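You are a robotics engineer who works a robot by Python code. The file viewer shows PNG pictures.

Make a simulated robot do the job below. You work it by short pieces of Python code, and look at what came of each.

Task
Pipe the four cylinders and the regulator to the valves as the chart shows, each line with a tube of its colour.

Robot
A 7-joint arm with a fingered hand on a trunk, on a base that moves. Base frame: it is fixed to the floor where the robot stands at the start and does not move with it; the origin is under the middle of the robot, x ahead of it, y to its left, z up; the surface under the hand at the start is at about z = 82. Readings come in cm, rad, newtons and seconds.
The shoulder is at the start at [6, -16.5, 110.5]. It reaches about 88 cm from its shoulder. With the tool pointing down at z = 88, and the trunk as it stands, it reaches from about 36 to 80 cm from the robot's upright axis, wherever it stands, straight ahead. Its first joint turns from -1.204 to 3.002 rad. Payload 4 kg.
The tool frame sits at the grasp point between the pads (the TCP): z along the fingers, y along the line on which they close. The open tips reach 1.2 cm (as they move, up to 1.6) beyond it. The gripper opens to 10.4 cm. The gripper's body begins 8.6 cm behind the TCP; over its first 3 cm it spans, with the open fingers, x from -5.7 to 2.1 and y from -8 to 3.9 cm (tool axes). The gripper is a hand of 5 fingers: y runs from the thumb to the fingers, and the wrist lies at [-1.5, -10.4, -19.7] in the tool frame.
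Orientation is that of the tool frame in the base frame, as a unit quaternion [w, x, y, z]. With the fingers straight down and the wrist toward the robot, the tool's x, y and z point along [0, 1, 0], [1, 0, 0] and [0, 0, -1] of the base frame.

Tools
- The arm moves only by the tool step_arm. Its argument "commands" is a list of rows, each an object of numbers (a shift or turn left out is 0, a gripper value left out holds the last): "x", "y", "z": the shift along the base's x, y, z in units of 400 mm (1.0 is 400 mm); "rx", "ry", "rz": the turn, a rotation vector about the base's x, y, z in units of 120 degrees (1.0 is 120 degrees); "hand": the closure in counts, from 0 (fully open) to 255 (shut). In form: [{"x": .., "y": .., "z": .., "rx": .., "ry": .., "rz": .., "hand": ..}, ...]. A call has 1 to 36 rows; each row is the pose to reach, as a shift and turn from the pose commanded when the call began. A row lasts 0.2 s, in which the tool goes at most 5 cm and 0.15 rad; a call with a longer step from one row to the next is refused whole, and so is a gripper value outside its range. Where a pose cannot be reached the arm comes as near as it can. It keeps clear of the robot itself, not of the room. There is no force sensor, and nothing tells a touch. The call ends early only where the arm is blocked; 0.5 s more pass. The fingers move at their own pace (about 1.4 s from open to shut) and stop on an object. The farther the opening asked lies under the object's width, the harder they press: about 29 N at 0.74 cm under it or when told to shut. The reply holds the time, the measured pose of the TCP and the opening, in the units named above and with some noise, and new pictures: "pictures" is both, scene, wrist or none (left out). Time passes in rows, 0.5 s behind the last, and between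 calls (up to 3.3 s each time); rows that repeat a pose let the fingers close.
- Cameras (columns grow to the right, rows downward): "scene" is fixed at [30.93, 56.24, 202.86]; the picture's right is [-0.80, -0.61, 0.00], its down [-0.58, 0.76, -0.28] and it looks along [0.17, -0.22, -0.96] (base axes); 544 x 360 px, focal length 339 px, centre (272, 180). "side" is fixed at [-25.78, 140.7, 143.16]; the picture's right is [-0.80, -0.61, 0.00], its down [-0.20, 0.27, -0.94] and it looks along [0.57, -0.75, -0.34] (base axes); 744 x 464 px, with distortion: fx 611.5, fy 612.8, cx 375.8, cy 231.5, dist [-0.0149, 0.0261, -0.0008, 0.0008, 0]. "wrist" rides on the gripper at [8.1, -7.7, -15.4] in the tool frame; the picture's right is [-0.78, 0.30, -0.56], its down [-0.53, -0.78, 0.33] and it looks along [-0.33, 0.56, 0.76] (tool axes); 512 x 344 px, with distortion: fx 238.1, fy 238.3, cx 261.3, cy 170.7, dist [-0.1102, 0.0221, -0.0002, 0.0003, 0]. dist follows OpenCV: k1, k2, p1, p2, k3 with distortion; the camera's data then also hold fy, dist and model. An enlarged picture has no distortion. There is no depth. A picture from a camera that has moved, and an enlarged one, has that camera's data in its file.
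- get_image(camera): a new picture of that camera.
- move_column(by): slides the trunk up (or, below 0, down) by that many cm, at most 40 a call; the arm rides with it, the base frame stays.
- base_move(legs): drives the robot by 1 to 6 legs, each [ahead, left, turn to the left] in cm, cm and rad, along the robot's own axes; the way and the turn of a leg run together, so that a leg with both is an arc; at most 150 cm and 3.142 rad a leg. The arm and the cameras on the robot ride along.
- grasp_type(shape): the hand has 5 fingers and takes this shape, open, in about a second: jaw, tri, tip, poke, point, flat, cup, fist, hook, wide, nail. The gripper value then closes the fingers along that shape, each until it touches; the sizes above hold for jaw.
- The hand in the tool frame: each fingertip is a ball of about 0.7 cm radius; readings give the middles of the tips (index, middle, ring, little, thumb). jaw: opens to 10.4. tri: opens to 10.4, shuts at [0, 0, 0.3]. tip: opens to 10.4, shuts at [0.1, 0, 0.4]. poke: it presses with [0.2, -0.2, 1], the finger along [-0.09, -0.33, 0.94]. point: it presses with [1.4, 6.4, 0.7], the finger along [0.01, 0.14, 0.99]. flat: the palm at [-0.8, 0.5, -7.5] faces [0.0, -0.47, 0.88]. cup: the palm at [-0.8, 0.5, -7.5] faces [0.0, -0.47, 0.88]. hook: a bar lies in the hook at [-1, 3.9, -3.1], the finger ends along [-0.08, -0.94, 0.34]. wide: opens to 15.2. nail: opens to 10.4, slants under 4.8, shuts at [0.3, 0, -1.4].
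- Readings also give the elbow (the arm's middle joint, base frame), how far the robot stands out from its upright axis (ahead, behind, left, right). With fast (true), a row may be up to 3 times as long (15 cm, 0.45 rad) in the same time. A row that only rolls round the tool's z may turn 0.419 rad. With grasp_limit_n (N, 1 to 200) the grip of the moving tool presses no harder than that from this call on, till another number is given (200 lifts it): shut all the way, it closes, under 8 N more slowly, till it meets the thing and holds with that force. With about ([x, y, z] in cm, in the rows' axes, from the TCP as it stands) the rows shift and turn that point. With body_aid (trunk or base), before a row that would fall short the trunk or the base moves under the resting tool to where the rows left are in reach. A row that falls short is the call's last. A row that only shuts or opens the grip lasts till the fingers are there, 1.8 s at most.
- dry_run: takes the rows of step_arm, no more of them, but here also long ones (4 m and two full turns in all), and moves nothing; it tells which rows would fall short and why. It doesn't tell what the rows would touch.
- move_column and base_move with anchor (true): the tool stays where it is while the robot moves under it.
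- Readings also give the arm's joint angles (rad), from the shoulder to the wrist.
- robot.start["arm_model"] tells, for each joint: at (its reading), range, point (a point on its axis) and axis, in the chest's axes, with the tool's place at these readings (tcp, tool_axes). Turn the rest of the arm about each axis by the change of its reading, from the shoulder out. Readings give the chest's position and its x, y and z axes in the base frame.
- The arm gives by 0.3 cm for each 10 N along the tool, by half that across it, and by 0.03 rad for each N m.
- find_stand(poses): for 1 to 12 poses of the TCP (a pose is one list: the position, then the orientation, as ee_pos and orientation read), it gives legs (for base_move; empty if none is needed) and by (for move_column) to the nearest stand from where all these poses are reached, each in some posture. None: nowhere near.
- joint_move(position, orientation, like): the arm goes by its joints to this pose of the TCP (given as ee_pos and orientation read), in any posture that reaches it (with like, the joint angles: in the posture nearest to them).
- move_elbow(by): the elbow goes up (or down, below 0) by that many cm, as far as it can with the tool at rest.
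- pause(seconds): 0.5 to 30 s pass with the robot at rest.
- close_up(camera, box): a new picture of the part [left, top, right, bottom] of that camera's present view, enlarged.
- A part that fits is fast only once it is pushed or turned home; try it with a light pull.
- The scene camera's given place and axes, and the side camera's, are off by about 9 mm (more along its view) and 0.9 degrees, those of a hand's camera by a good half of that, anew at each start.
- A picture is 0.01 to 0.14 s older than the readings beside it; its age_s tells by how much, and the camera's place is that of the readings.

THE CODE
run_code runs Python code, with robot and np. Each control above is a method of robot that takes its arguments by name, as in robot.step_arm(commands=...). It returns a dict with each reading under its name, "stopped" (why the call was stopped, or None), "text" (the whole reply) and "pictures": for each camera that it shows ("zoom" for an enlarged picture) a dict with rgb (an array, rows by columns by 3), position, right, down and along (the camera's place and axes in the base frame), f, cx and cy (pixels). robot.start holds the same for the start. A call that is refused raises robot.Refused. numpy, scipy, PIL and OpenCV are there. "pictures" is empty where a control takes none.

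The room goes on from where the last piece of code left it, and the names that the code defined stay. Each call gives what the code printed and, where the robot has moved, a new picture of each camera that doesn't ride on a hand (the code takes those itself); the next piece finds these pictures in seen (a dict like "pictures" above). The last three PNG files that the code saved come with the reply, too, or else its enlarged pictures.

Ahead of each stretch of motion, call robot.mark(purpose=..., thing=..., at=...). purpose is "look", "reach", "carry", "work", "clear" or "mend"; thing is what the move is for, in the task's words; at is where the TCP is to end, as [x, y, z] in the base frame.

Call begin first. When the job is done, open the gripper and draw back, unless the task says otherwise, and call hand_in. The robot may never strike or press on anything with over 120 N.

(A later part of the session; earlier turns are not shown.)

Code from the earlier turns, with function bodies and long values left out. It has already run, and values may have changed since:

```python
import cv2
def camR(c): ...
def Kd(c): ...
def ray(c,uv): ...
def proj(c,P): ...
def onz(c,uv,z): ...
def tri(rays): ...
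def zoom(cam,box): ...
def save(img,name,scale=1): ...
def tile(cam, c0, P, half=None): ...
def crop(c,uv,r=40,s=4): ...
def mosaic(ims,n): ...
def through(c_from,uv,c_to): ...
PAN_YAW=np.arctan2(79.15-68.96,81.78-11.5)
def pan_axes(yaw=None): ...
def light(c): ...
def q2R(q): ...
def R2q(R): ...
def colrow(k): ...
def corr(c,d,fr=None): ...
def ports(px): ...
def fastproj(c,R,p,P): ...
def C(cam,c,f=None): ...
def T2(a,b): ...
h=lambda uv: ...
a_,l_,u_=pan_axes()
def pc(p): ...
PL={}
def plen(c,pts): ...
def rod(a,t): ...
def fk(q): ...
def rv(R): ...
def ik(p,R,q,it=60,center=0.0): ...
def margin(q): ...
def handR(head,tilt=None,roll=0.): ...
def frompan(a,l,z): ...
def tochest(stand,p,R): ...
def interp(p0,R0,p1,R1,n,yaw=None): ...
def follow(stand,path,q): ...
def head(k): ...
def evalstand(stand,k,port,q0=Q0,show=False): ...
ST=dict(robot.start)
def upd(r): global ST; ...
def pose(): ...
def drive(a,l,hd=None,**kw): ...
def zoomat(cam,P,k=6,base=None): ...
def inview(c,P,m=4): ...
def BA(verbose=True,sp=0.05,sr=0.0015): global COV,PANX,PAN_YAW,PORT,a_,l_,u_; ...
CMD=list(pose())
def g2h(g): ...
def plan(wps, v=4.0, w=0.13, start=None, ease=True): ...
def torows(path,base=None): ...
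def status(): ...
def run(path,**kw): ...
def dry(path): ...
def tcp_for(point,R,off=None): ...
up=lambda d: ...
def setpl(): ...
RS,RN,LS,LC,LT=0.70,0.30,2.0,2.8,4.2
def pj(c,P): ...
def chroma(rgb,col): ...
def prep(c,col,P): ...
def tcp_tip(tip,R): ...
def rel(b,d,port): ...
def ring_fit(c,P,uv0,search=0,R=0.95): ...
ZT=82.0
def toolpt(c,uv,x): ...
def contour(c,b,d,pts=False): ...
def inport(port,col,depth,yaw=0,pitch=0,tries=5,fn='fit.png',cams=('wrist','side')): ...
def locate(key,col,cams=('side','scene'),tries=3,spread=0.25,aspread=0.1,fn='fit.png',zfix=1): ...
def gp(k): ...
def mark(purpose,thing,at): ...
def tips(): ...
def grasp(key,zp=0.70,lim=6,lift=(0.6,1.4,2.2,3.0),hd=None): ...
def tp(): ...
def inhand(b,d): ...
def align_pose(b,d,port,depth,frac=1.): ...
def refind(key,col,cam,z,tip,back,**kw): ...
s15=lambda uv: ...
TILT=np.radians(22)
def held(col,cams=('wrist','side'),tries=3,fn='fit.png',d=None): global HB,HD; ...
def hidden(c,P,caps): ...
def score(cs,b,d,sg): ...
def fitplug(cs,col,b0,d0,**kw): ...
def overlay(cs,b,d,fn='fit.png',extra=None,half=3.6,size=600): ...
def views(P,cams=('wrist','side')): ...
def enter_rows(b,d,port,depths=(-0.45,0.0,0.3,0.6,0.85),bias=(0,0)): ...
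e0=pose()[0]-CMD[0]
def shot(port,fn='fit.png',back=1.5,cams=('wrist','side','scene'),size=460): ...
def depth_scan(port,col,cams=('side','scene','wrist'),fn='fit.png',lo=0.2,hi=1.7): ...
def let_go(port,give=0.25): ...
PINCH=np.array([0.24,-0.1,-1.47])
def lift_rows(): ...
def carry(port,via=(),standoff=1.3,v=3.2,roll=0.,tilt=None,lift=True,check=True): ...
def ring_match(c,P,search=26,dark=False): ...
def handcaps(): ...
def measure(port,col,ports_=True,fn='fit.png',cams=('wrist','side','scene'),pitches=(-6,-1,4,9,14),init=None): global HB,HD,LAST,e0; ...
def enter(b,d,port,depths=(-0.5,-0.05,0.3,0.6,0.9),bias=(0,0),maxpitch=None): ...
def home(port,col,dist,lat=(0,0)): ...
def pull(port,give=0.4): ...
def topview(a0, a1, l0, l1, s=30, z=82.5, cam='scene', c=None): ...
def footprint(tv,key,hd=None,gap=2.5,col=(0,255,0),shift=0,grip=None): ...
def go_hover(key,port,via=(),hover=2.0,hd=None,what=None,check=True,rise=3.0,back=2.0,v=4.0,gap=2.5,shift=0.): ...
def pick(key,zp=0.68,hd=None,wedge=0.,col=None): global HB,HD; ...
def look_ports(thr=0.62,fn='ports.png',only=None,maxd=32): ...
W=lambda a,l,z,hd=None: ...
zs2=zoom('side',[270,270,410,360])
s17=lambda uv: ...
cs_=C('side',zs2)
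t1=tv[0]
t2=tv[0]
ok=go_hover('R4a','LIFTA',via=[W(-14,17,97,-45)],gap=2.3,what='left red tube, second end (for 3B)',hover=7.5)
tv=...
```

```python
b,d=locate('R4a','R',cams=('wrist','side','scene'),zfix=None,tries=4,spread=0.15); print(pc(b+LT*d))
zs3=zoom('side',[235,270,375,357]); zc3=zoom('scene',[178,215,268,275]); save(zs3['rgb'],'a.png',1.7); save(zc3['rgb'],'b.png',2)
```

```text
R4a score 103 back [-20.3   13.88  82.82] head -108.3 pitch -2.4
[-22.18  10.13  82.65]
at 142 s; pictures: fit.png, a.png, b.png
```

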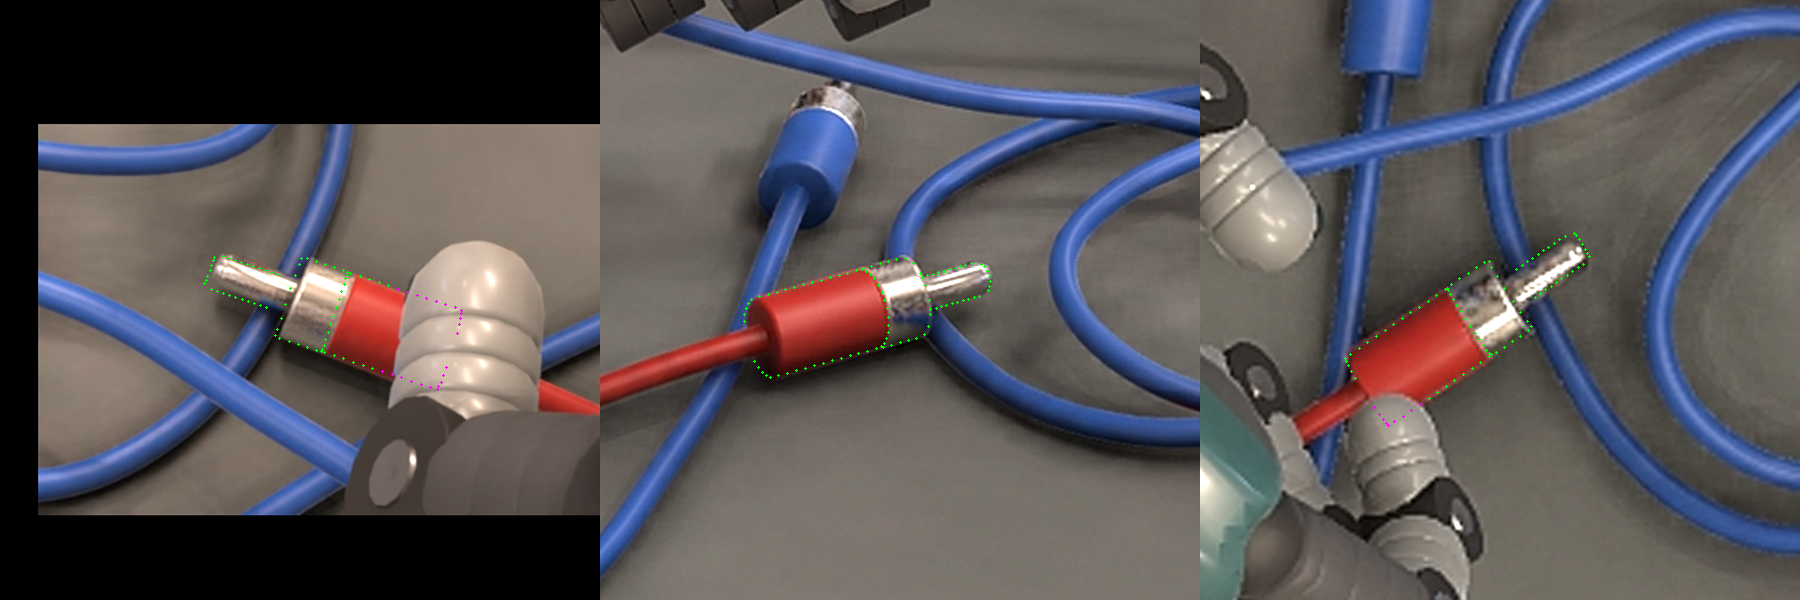

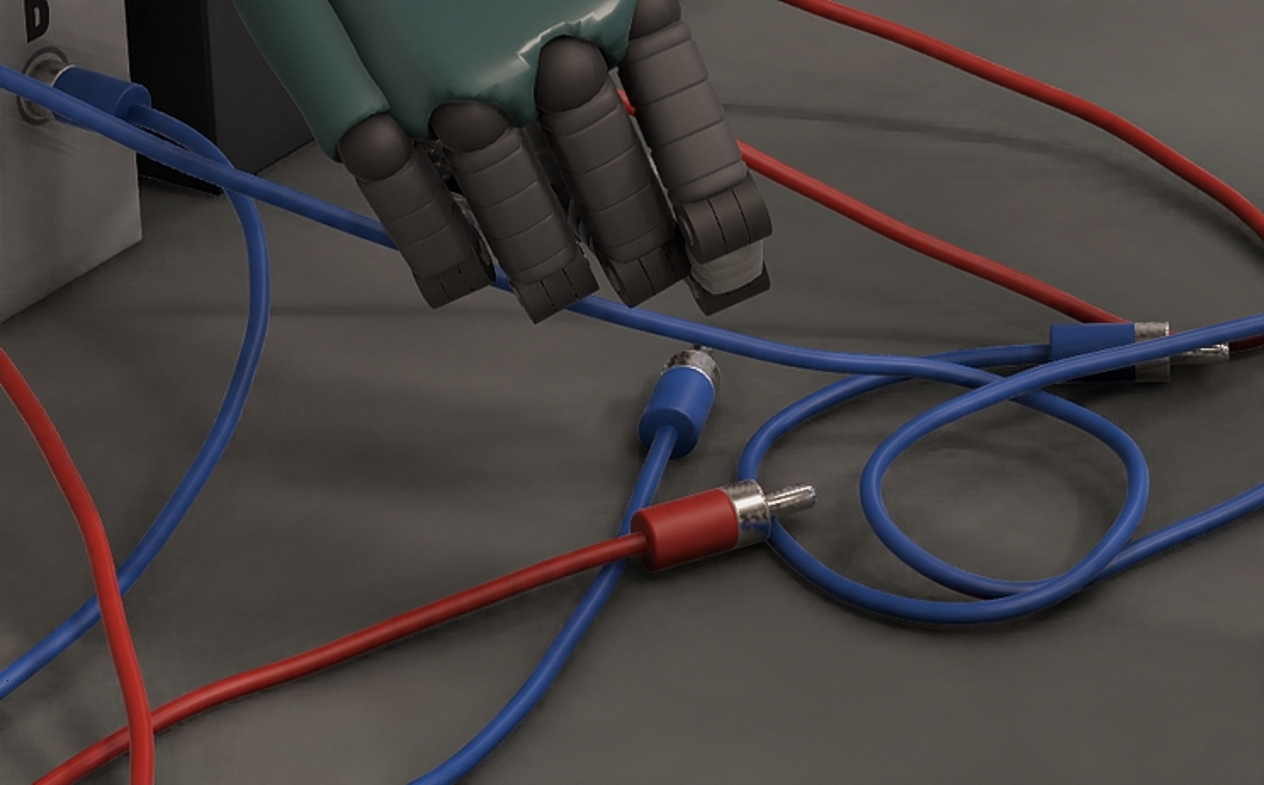

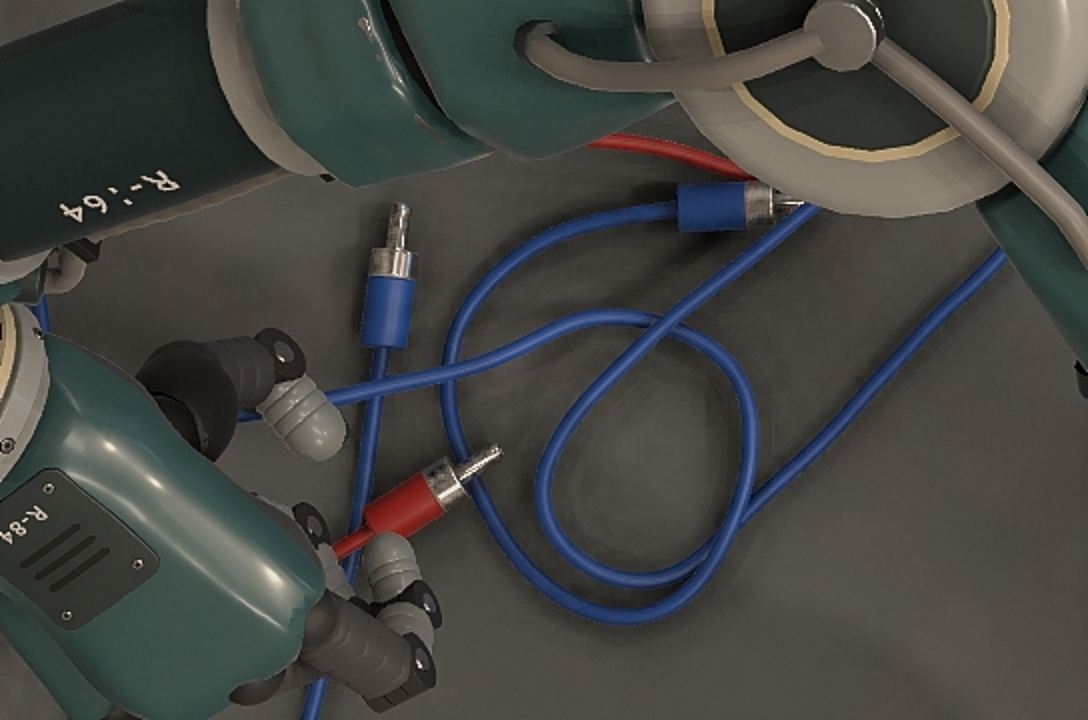

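```python
def tube3d(c1,pts1,c2,pts2):
    pts2=np.array(pts2,float); s=np.linspace(0,len(pts2)-1,300); dense=np.c_[np.interp(s,np.arange(len(pts2)),pts2[:,0]),np.interp(s,np.arange(len(pts2)),pts2[:,1])]
    r2=[ray(c2,q) for q in dense]; out=[]
    for q in pts1:
        r1=ray(c1,q); best=min((tri([r1,r]) for r in r2),key=lambda x:x[1][0]); out.append(best[0])
    return np.array(out)
T=tube3d(C('scene',zc3),[h(q) for q in [(245,416),(335,397),(380,388),(450,371),(520,349),(600,317)]],C('side',zs3),[s17(q) for q in [(0,75),(150,145),(240,183),(390,238),(570,302),(700,338),(800,358),(920,366),(1000,387),(1100,425)]])
t,b=PL['R4a']; d=(t-b)/LT; lf=np.cross(u_,d)
for P in T: print(pc(P),'along,left',np.round([(P-b)@d,(P-b)@lf],2))
```

```text
[-16.35  12.76  87.63] along,left [-0.96  4.03]
[-18.06  11.13  86.49] along,left [1.3  3.23]
[-18.95  10.32  85.98] along,left [2.45 2.8 ]
[-20.31   8.97  85.25] along,left [4.29 2.18]
[-21.65   7.48  84.65] along,left [6.25 1.65]
[-23.08   5.58  83.83] along,left [8.62 1.22]
at 142 s; pictures: none, as the robot has not moved
```

```python
GRIP=1.15; CMD[:]=pose(); Rg=handR(head('R4a'),None,np.radians(6)); g=gp('R4a'); g[2]=ZT+0.80; p=tcp_for(g,Rg); hh=g2h(2.25)
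pa=plan([(p-3.0*lf+up(5.5),Rg,hh),(p-2.9*lf+up(2.0),Rg,hh),(p-0.3*lf+up(1.55),Rg,hh),(p-0.1*lf+up(0.7),Rg,hh),(p,Rg,hh)],v=1.5)
dry(pa); run(pa); tips()
def gripshot(fn='grip.png',cams=('wrist','side')):
    pt,Rt=pose(); vs=views(pt+Rt@(PINCH+[1,0,0.4]),cams)
    save(np.clip(np.hstack([cv2.resize(v['rgb'],(int(464*v['rgb'].shape[1]/v['rgb'].shape[0]),464),interpolation=cv2.INTER_CUBIC) for v in vs])*1.4,0,255),fn)
gripshot(); save(robot.get_image(camera='wrist')['pictures']['wrist']['rgb'],'w.png',2)
```

```text
9 rows: every row is in reach
fingertips at the last pose, as now bent (base frame): [[48.4, 63.4, 82.3], [51.0, 64.9, 85.2], [51.9, 66.5, 85.3], [52.3, 67.7, 85.6], [52.1, 62.2, 82.8]]
t 143.8 tcp(pan) [-21.14  12.81  81.39] err [-0.26  0.23  0.05] [ 0.31 -0.02 -0.24] gap 2.32 idx [ 0.37  1.72 -1.54] th [ 0.33 -1.94 -1.58] q [ 1.76  0.32 -2.2   1.33 -0.77  1.55  1.36] chest z 109.72
tips [-22.71  13.85  82.77] [-19.44  12.26  83.17] dist 3.66
at 144 s; pictures: scene, side, grip.png, w.png
```

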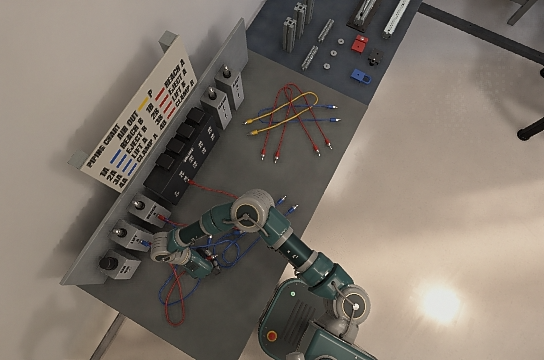

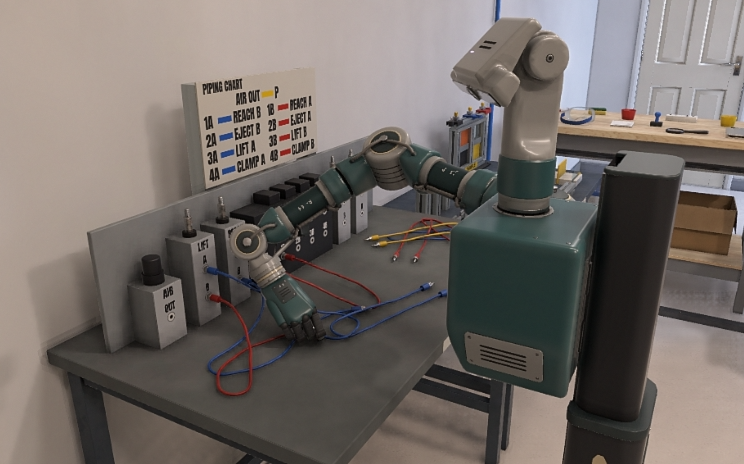

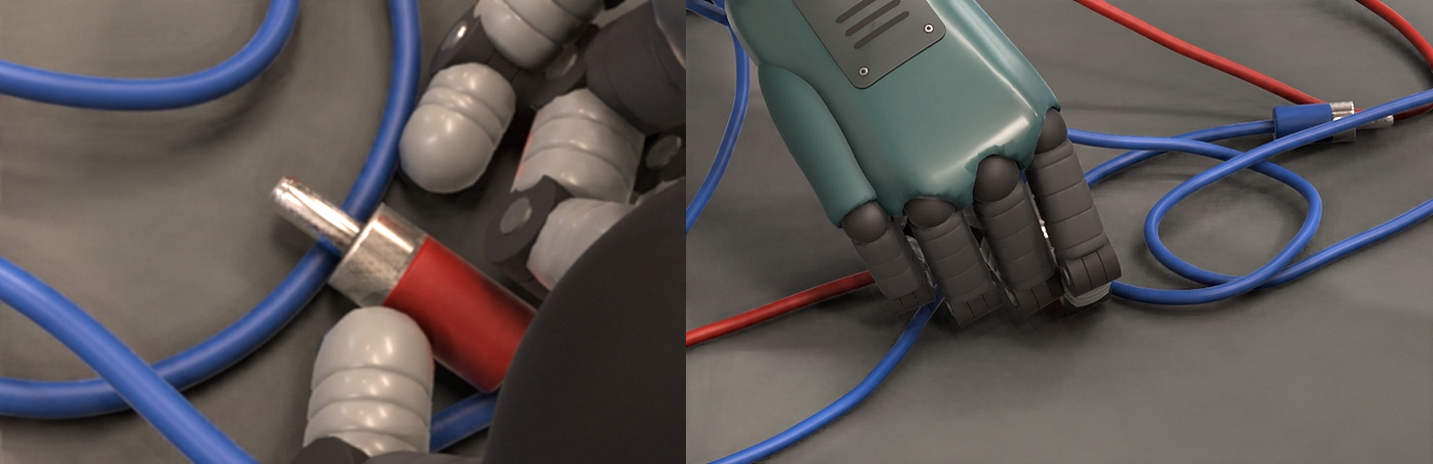

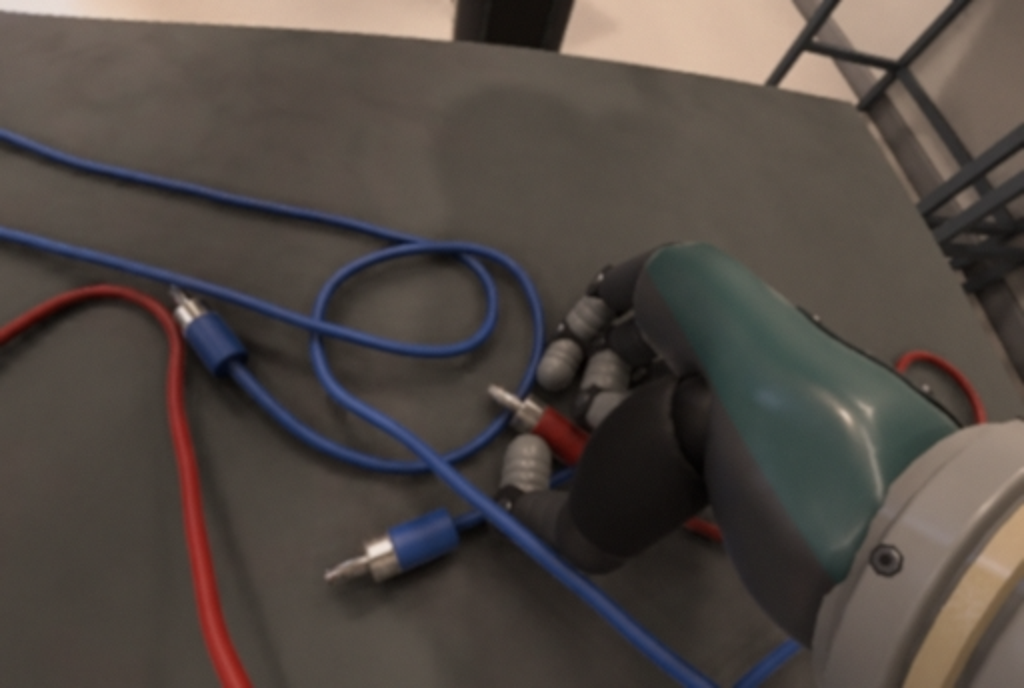

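```python
pt,Rt=pose(); vw=views(pt+Rt@(PINCH+[1,0,0.4]),('wrist',))[0]; k=vw['rgb'].shape[0]/464
PL['R4a']=(onz(vw,np.array([277,188])*k,ZT+.72),onz(vw,np.array([518,358])*k,ZT+.72)); print(np.linalg.norm(PL['R4a'][0]-PL['R4a'][1]))
b,d=locate('R4a','R',cams=('wrist',),tries=3,spread=0.1); print(inhand(b,d))
tv=topview(-27,-13,5,19,s=45,c=C('wrist',zoomat('wrist',b,k=1.8)),z=82.4); footprint(tv,'R4a',gap=2.2); save(tv[0],'a.png')
```

```text
4.262445019891156
R4a score 37 back [-19.54  14.47  82.7 ] head -121.7 pitch 0.0
(array([-1.6 , -0.81, -1.96]), array([0.91, 0.23, 0.34]))
at 144 s; pictures: fit.png, a.png
```

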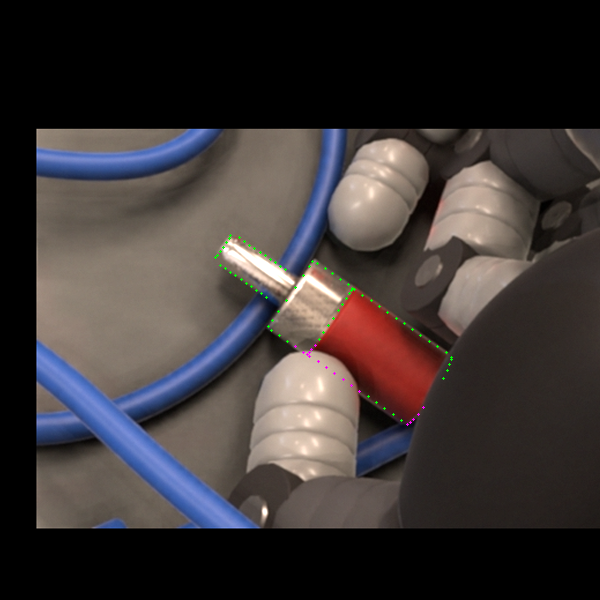

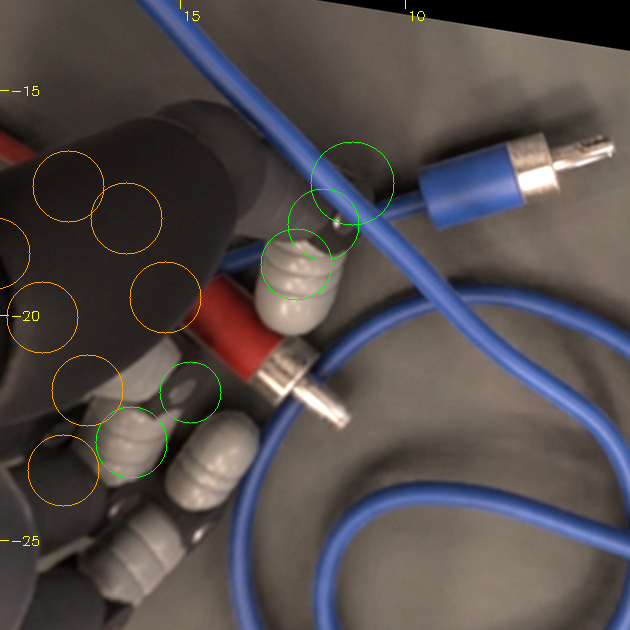

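```python
CMD[:]=pose(); p0,R0=CMD; Rg=handR(head('R4a')+0.04,None,np.radians(6)); g=gp('R4a'); g[2]=ZT+0.78; p=tcp_for(g,Rg)
pa=plan([(p0+up(0.55),R0),(p+up(0.55),Rg),(p,Rg)],v=0.8,w=0.1)+[(p,Rg,255)]*4
run(pa,grasp_limit_n=5); tips(); gripshot(cams=('wrist',))
```

```text
t 147.1 tcp(pan) [-20.22  13.27  81.45] err [0.23 0.   0.13] [-0.41 -0.27  0.28] gap 0.93 idx [ 0.44  0.93 -1.48] th [ 0.25 -1.35 -1.5 ] q [ 1.75  0.33 -2.2   1.27 -0.71  1.52  1.47] chest z 109.76
tips [-20.99  14.06  82.87] [-19.08  12.82  83.08] dist 2.29
at 147 s; pictures: scene, side, grip.png
```

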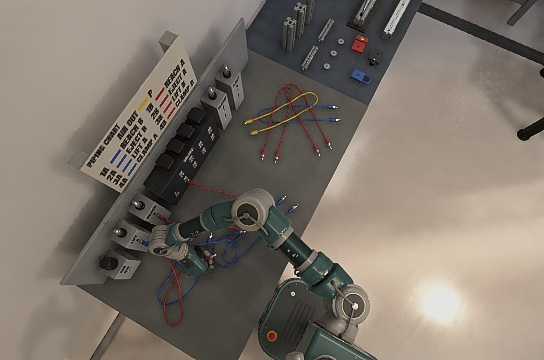

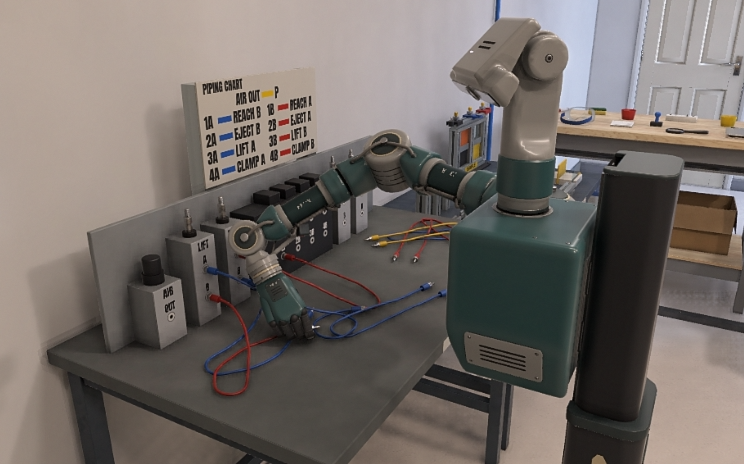

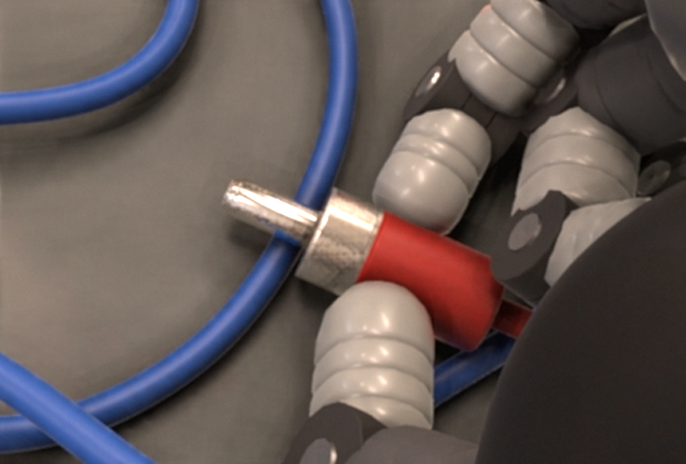

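```python
GRIP=1.5; p0,R0=CMD; lf=-R0[:,1]; mark('carry','left red tube to 3B',PORT['3B']-1.5*a_)
run([(p0+up(z)-s*lf,R0,255) for z,s in ((0.5,0),(1.2,0.3),(2.0,1.0),(2.8,1.8))],grasp_limit_n=8); tips(); gripshot()
```

```text
t 148.8 tcp(pan) [-21.58  14.29  83.71] err [ 0.29 -0.07 -0.23] [-0.3  -0.2   0.36] gap 0.65 idx [ 0.24  1.06 -1.2 ] th [ 0.25 -1.35 -1.5 ] q [ 1.8   0.35 -2.18  1.36 -0.69  1.52  1.53] chest z 109.78
tips [-22.39  15.19  84.79] [-20.44  13.84  85.33] dist 2.43
at 149 s; pictures: scene, side, grip.png
```

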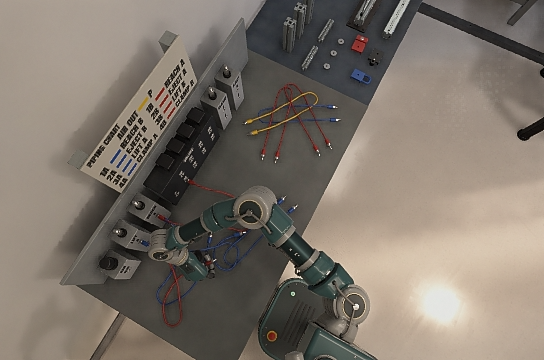

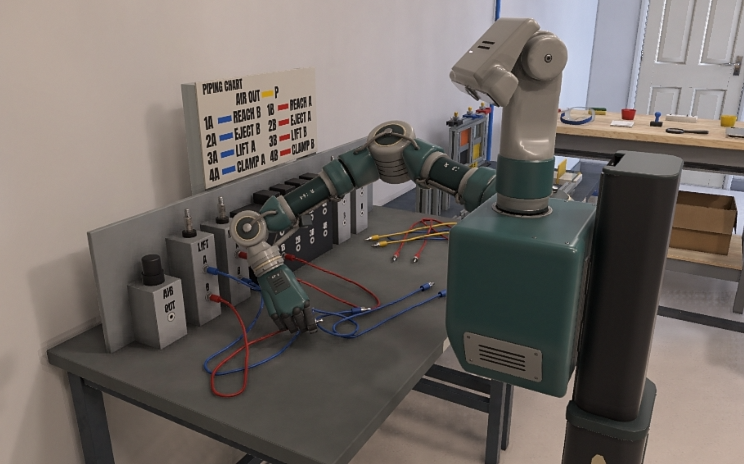

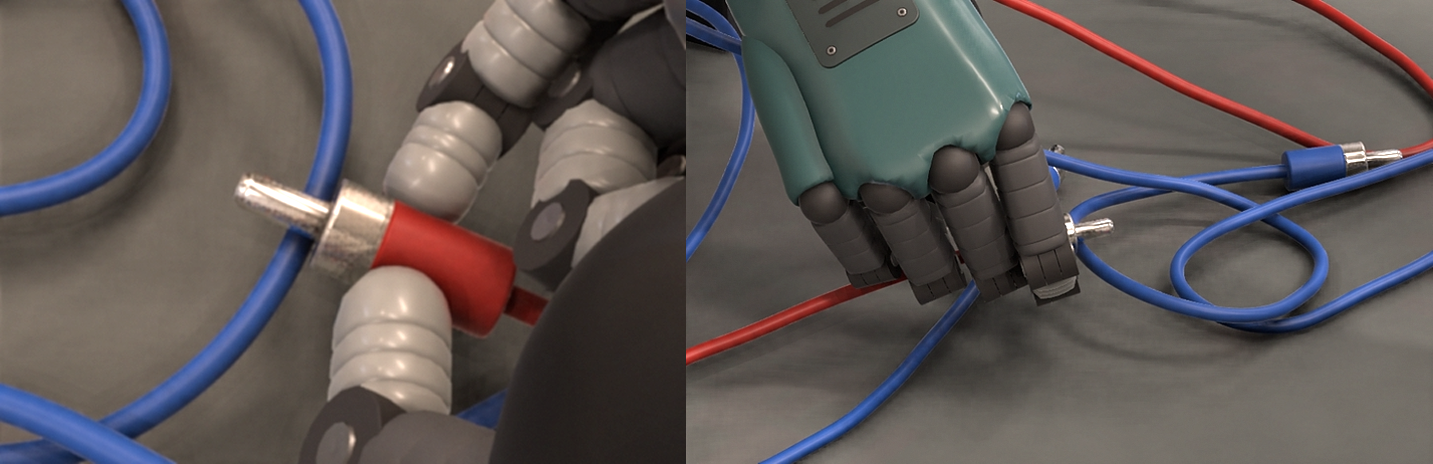

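```python
zw=zoomat('wrist',pose()[0]+pose()[1]@np.array([1,-3,-2]),k=1.7); save(np.clip(zw['rgb']*1.4,0,255),'w.png',2)
zc3=zoom('scene',[178,215,268,275]); save(zc3['rgb'],'b.png',2)
```

```text
at 150 s; pictures: w.png, b.png
```

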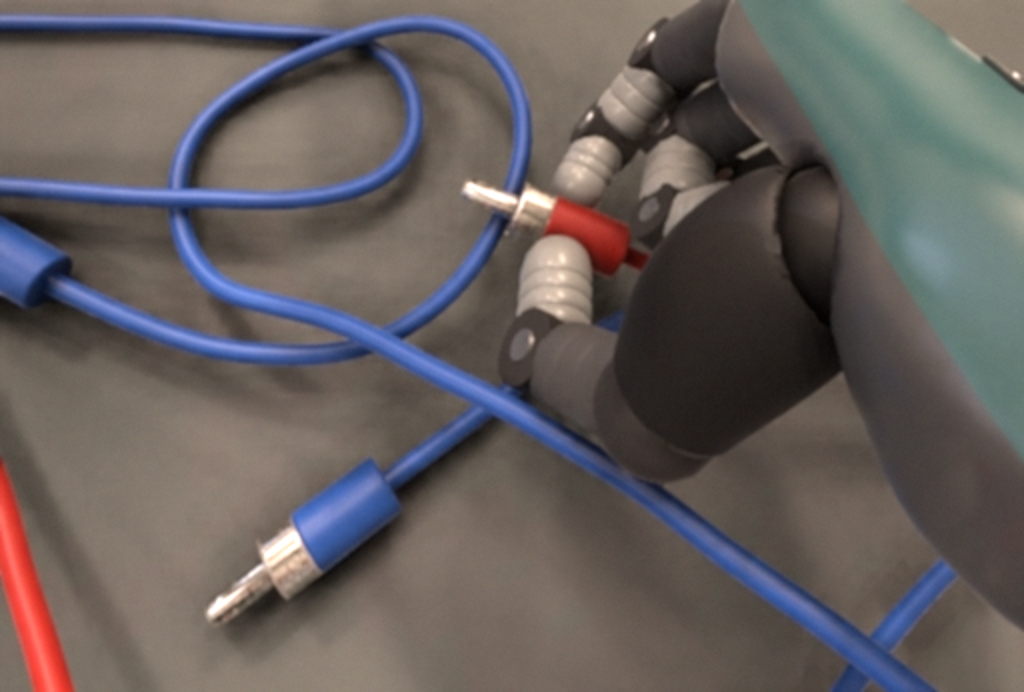

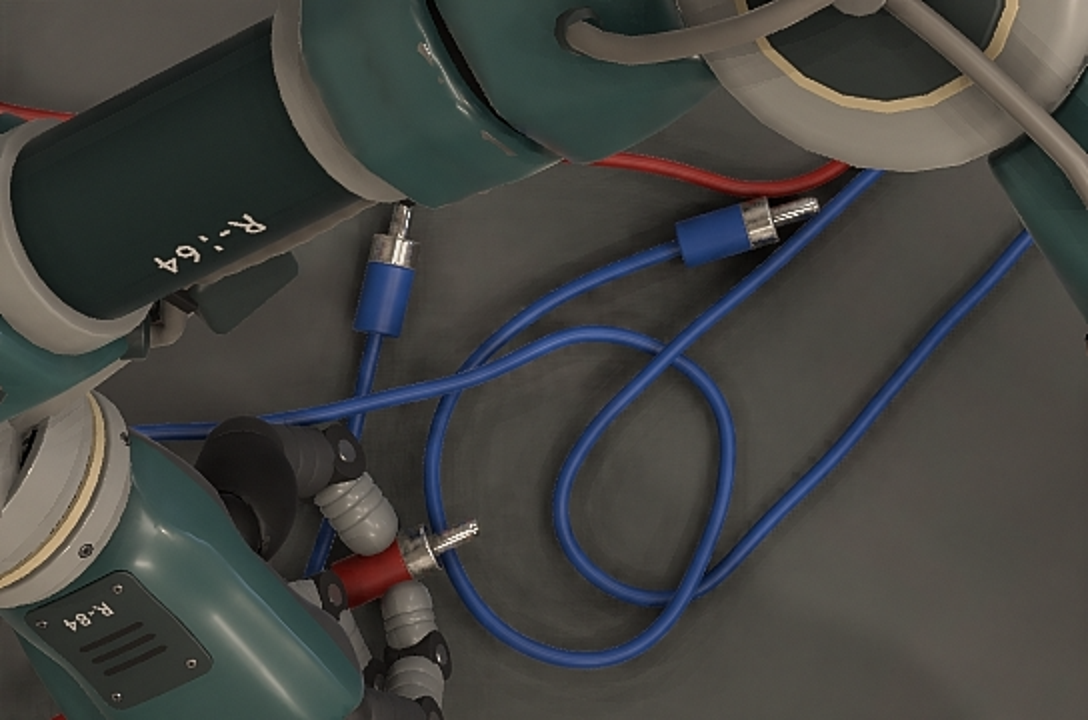

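```python
def W(a,l,z,hd=None,roll=0):
    R=handR(PAN_YAW if hd is None else np.radians(hd),None,np.radians(roll)); return (tcp_for(frompan(a,l,z),R),R)
HD=np.array([np.cos(TILT-0.05),0.0,np.sin(TILT-0.05)]); HB=np.array([0.15,-0.1,-1.15])-GRIP*HD
CMD[:]=pose()
if carry('3B',via=[W(-24,14.5,90,-115,6),W(-24,4,91.5,-90,6),W(-19,-10,90.5,-50,8),W(-11,-17,88.5,-10,10)],lift=False,roll=np.radians(10),standoff=1.6):
    b,d=measure('3B','R')
```

```text
t 154.5 tcp(pan) [ -4.03 -17.91  86.01] err [-0.02 -0.03 -0.23] [ 0.1   0.41 -0.08] gap 0.48 idx [ 0.38  0.95 -1.18] th [ 0.25 -1.35 -1.5 ] q [ 1.85  0.96 -2.11  1.46 -1.99  1.26 -0.79] chest z 109.65
tips [ -4.11 -19.06  87.06] [ -4.34 -16.84  87.71] dist 2.33
ports: 2A(0.11,0.11;0.85) 3A(0.11,0.07;0.85) 4A(0.12,0.08;0.85) 2B(0.11,0.10;0.80) 3B(0.10,0.11;0.79) 4B(0.10,0.12;0.81) CLAMPB(0.14,0.14;0.76)
BA cost 22.7 n 97 panel [72.84 52.92] 8.27 87.5 +- [0.04 0.04 0.   0.08]
  cands [(57, array([-1.58,  0.08, -0.15])), (56, array([-1.58,  0.08, -0.15])), (55, array([-1.59,  0.06, -0.21])), (55, array([-1.6 ,  0.06, -0.22]))]
score 59 tip a,l,u [-1.58  0.08 -0.16]  yaw -2.1 pitch 6.5 in hand [ 0.04 -0.33 -1.05] [0.97 0.02 0.26]
at 156 s; pictures: scene, side, ports.png, fit.png
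```

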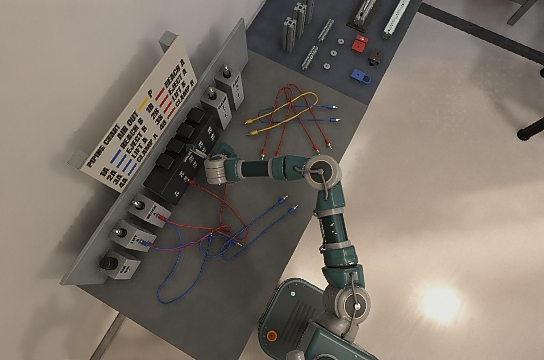

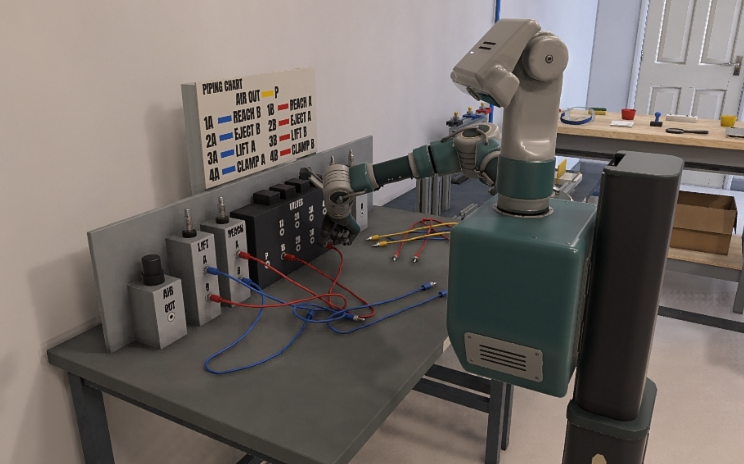

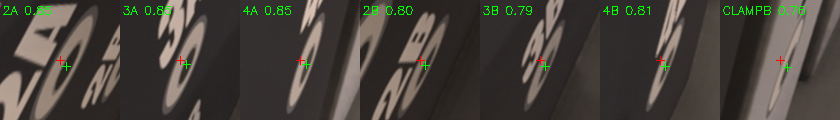

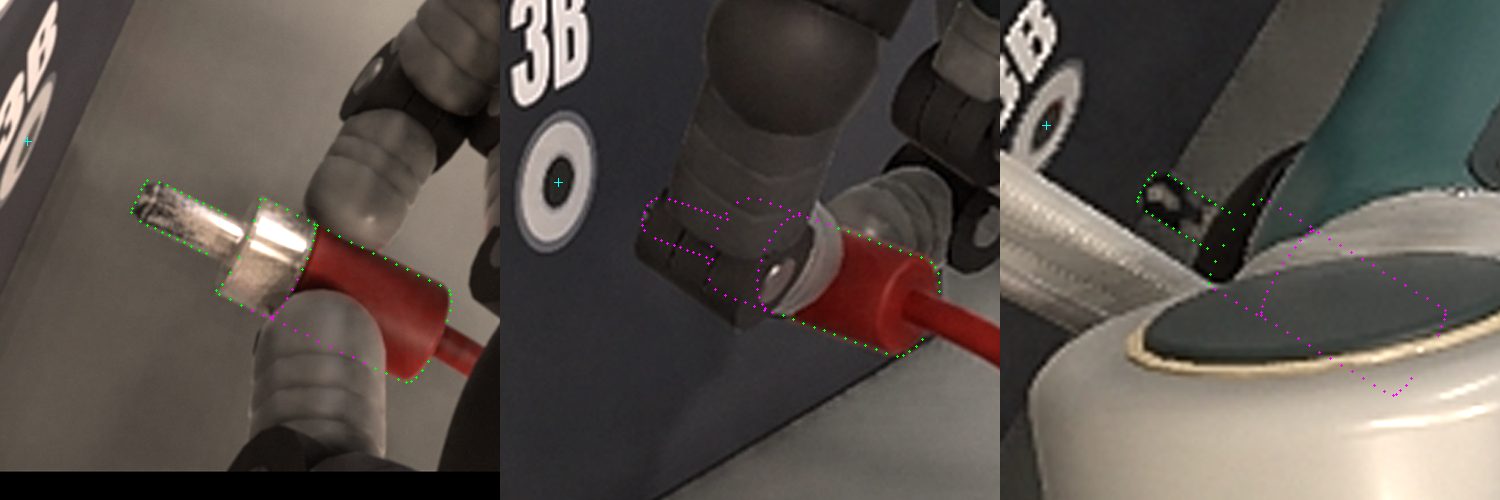

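```python
enter(b,d,'3B',depths=(-0.8,-0.3,0.0,0.3,0.6,0.9)); out=depth_scan('3B','R',lo=-0.3)
```

```text
t 158.1 tcp(pan) [ -1.91 -18.43  86.47] err [-0.34 -0.43 -0.23] [ 0.22  0.47 -0.42] gap 0.48 idx [ 1.11  0.91 -1.25] th [ 0.03 -1.28 -1.54] q [ 1.82  0.91 -2.09  1.35 -1.96  1.22 -0.88] chest z 109.6
tips [ -1.3  -19.58  87.85] [ -2.47 -17.44  88.12] dist 2.46
give [-0.38 -0.35 -0.  ]
depth 3B side 0.51 (16) scene 0.60 (6) wrist 0.54 (14)
at 159 s; pictures: scene, side, fit.png
```

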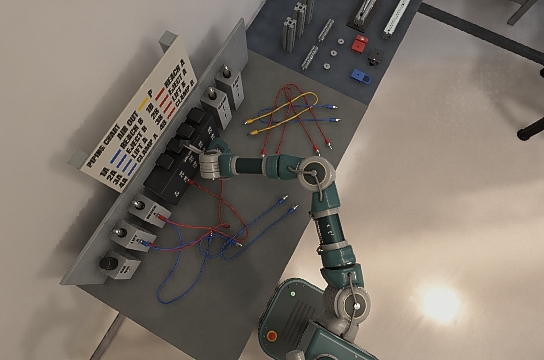

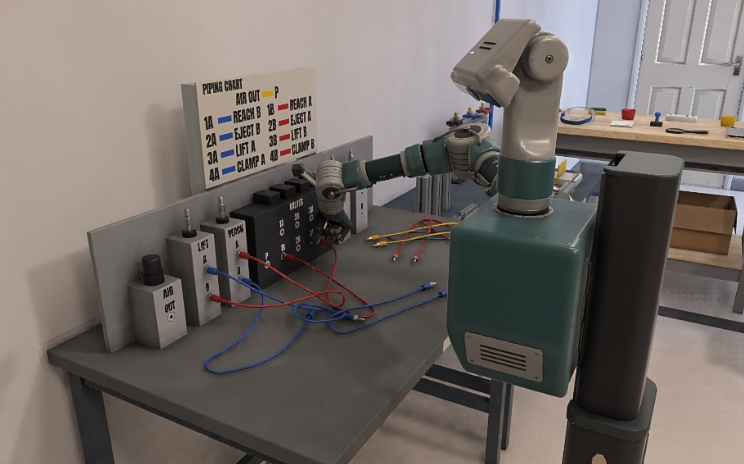

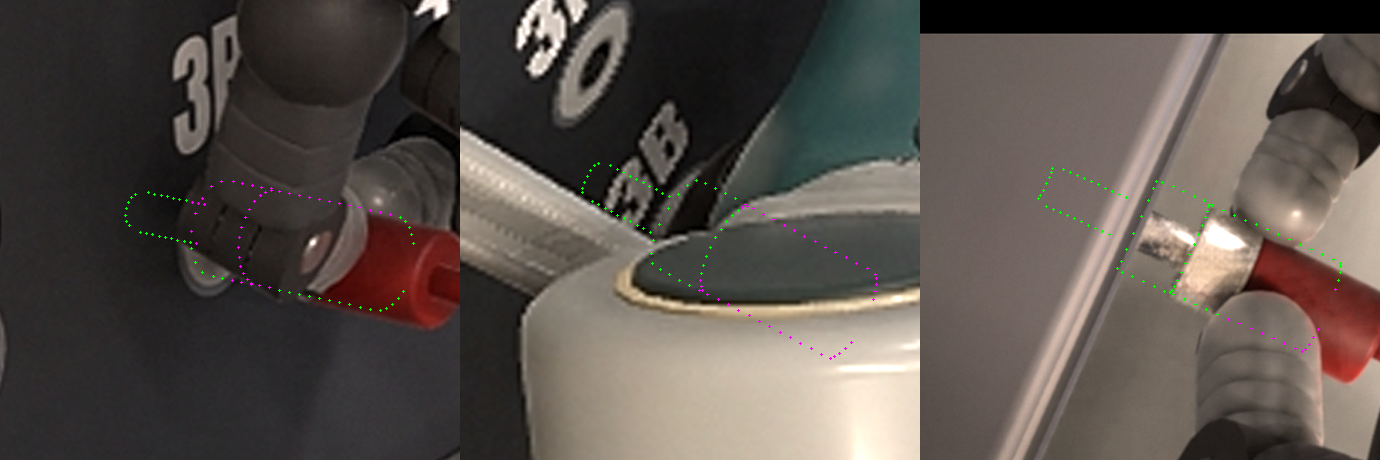

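```python
out,g=home('3B','R',1.1,(0.0,0.13))
```

```text
t 160.0 tcp(pan) [ -1.09 -18.12  86.61] err [-0.67 -0.16 -0.22] [ 0.17  0.56 -0.18] gap 0.39 idx [ 0.32  0.92 -1.18] th [ 0.   -1.3  -1.43] q [ 1.81  0.88 -2.08  1.31 -1.94  1.22 -0.9 ] chest z 109.63
tips [ -1.19 -19.24  87.64] [ -1.65 -17.09  88.15] dist 2.26
give [-0.66 -0.04  0.01]
depth 3B side 0.98 (21) scene 0.29 (3) wrist 1.01 (13)
at 160 s; pictures: scene, side, fit.png
```

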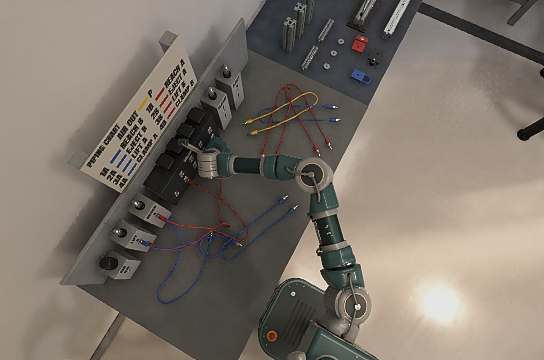

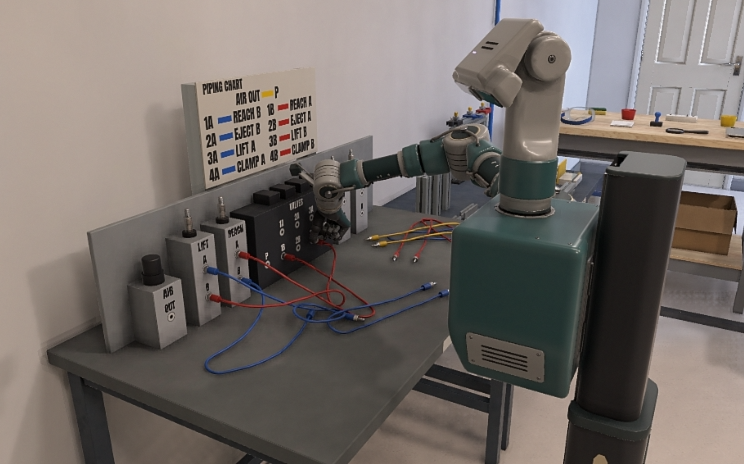

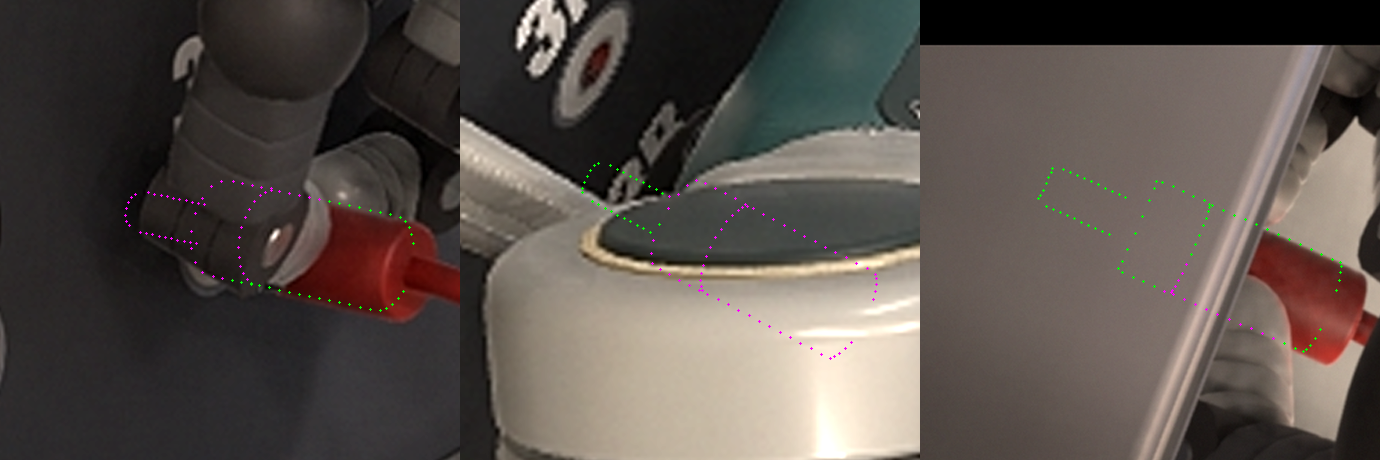

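```python
def regrip_push(port,col,depth,grip=0.7,over=0.75):
    p0,R0=CMD; hh=g2h(2.1)
    run([(p0-0.5*a_,R0,255),(p0-0.6*a_,R0,hh),(p0-0.6*a_,R0,hh)])
    CMD[:]=pose(); p0,R0=CMD; ft=np.array(ST['fingertips']); mid=np.array([0.27,-0.15,-1.38])
    p=PORT[port]+a_*(depth-LT+grip)+up(0.05)-R0@mid
    run([(p,R0,hh),(p,R0,hh),(p,R0,255),(p,R0,255),(p,R0,255)],grasp_limit_n=26); tips()
    global e0; e0=pose()[0]-CMD[0]
    return home(port,col,1.35-depth+over)
out,g=regrip_push('3B','R',1.0)
```

```text
t 161.9 tcp(pan) [ -1.19 -18.07  86.73] err [-0.17 -0.05 -0.1 ] [ 0.17  0.32 -0.09] gap 2.07 idx [ 0.24  1.66 -1.41] th [ 0.17 -1.81 -1.49] q [ 1.82  0.9  -2.08  1.33 -1.95  1.22 -0.89] chest z 109.73
t 164.1 tcp(pan) [ -2.37 -17.92  86.24] err [-0.12 -0.05  0.08] [-0.07  0.02 -0.24] gap 0.69 idx [ 0.45  0.82 -1.36] th [ 0.3  -1.33 -1.62] q [ 1.82  0.93 -2.09  1.39 -1.97  1.23 -0.86] chest z 109.73
tips [ -2.42 -18.98  87.5 ] [ -2.72 -16.91  88.07] dist 2.17
t 165.4 tcp(pan) [ -1.71 -18.02  86.14] err [-0.54 -0.21 -0.02] [-0.03  0.04 -0.47] gap 0.63 idx [ 0.45  0.82 -1.36] th [-0.02 -1.23 -1.64] q [ 1.8   0.9  -2.08  1.34 -1.96  1.22 -0.88] chest z 109.78
tips [ -1.76 -19.08  87.4 ] [ -2.36 -17.1   87.85] dist 2.12
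give [-0.44 -0.1  -0.1 ]
depth 3B side 1.37 (12) scene 0.26 (6) wrist 1.34 (17)
at 166 s; pictures: scene, side, fit.png
```

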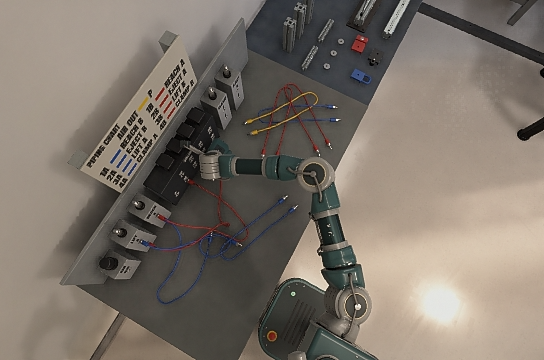

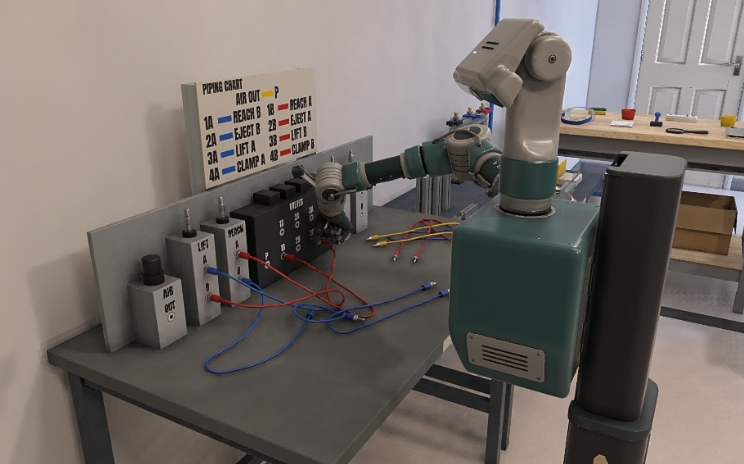

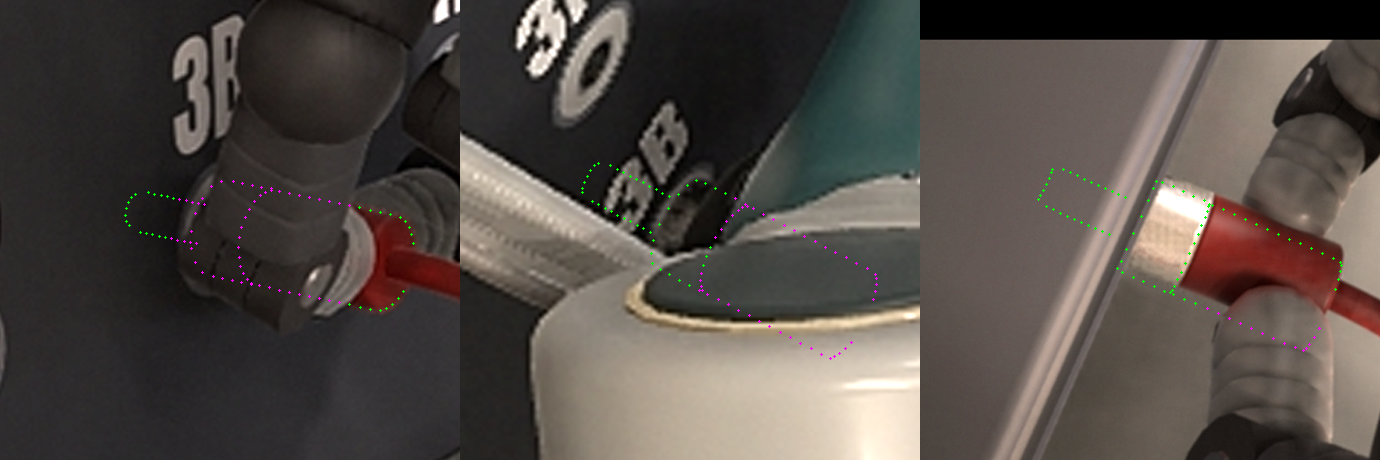

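```python
pull('3B',0.45); depth_scan('3B','R',cams=('side','wrist'),fn='c.png')
tv=topview(-42,1,-22,36,s=21); save(tv[0],'a.png')
zs2=zoom('side',[235,245,415,357]); save(zs2['rgb'],'b.png',1.7)
```

```text
t 166.4 tcp(pan) [ -1.84 -17.89  86.18] err [0.15 0.02 0.02] [-0.09  0.   -0.13] gap 0.61 idx [ 0.3  0.9 -1.3] th [ 0.22 -1.29 -1.52] q [ 1.81  0.92 -2.08  1.37 -1.97  1.23 -0.86] chest z 109.68
give [ 0.28  0.03 -0.06]
depth 3B side 1.46 (12) wrist 1.43 (20)
at 166 s; pictures: scene, side, c.png, a.png, b.png
```

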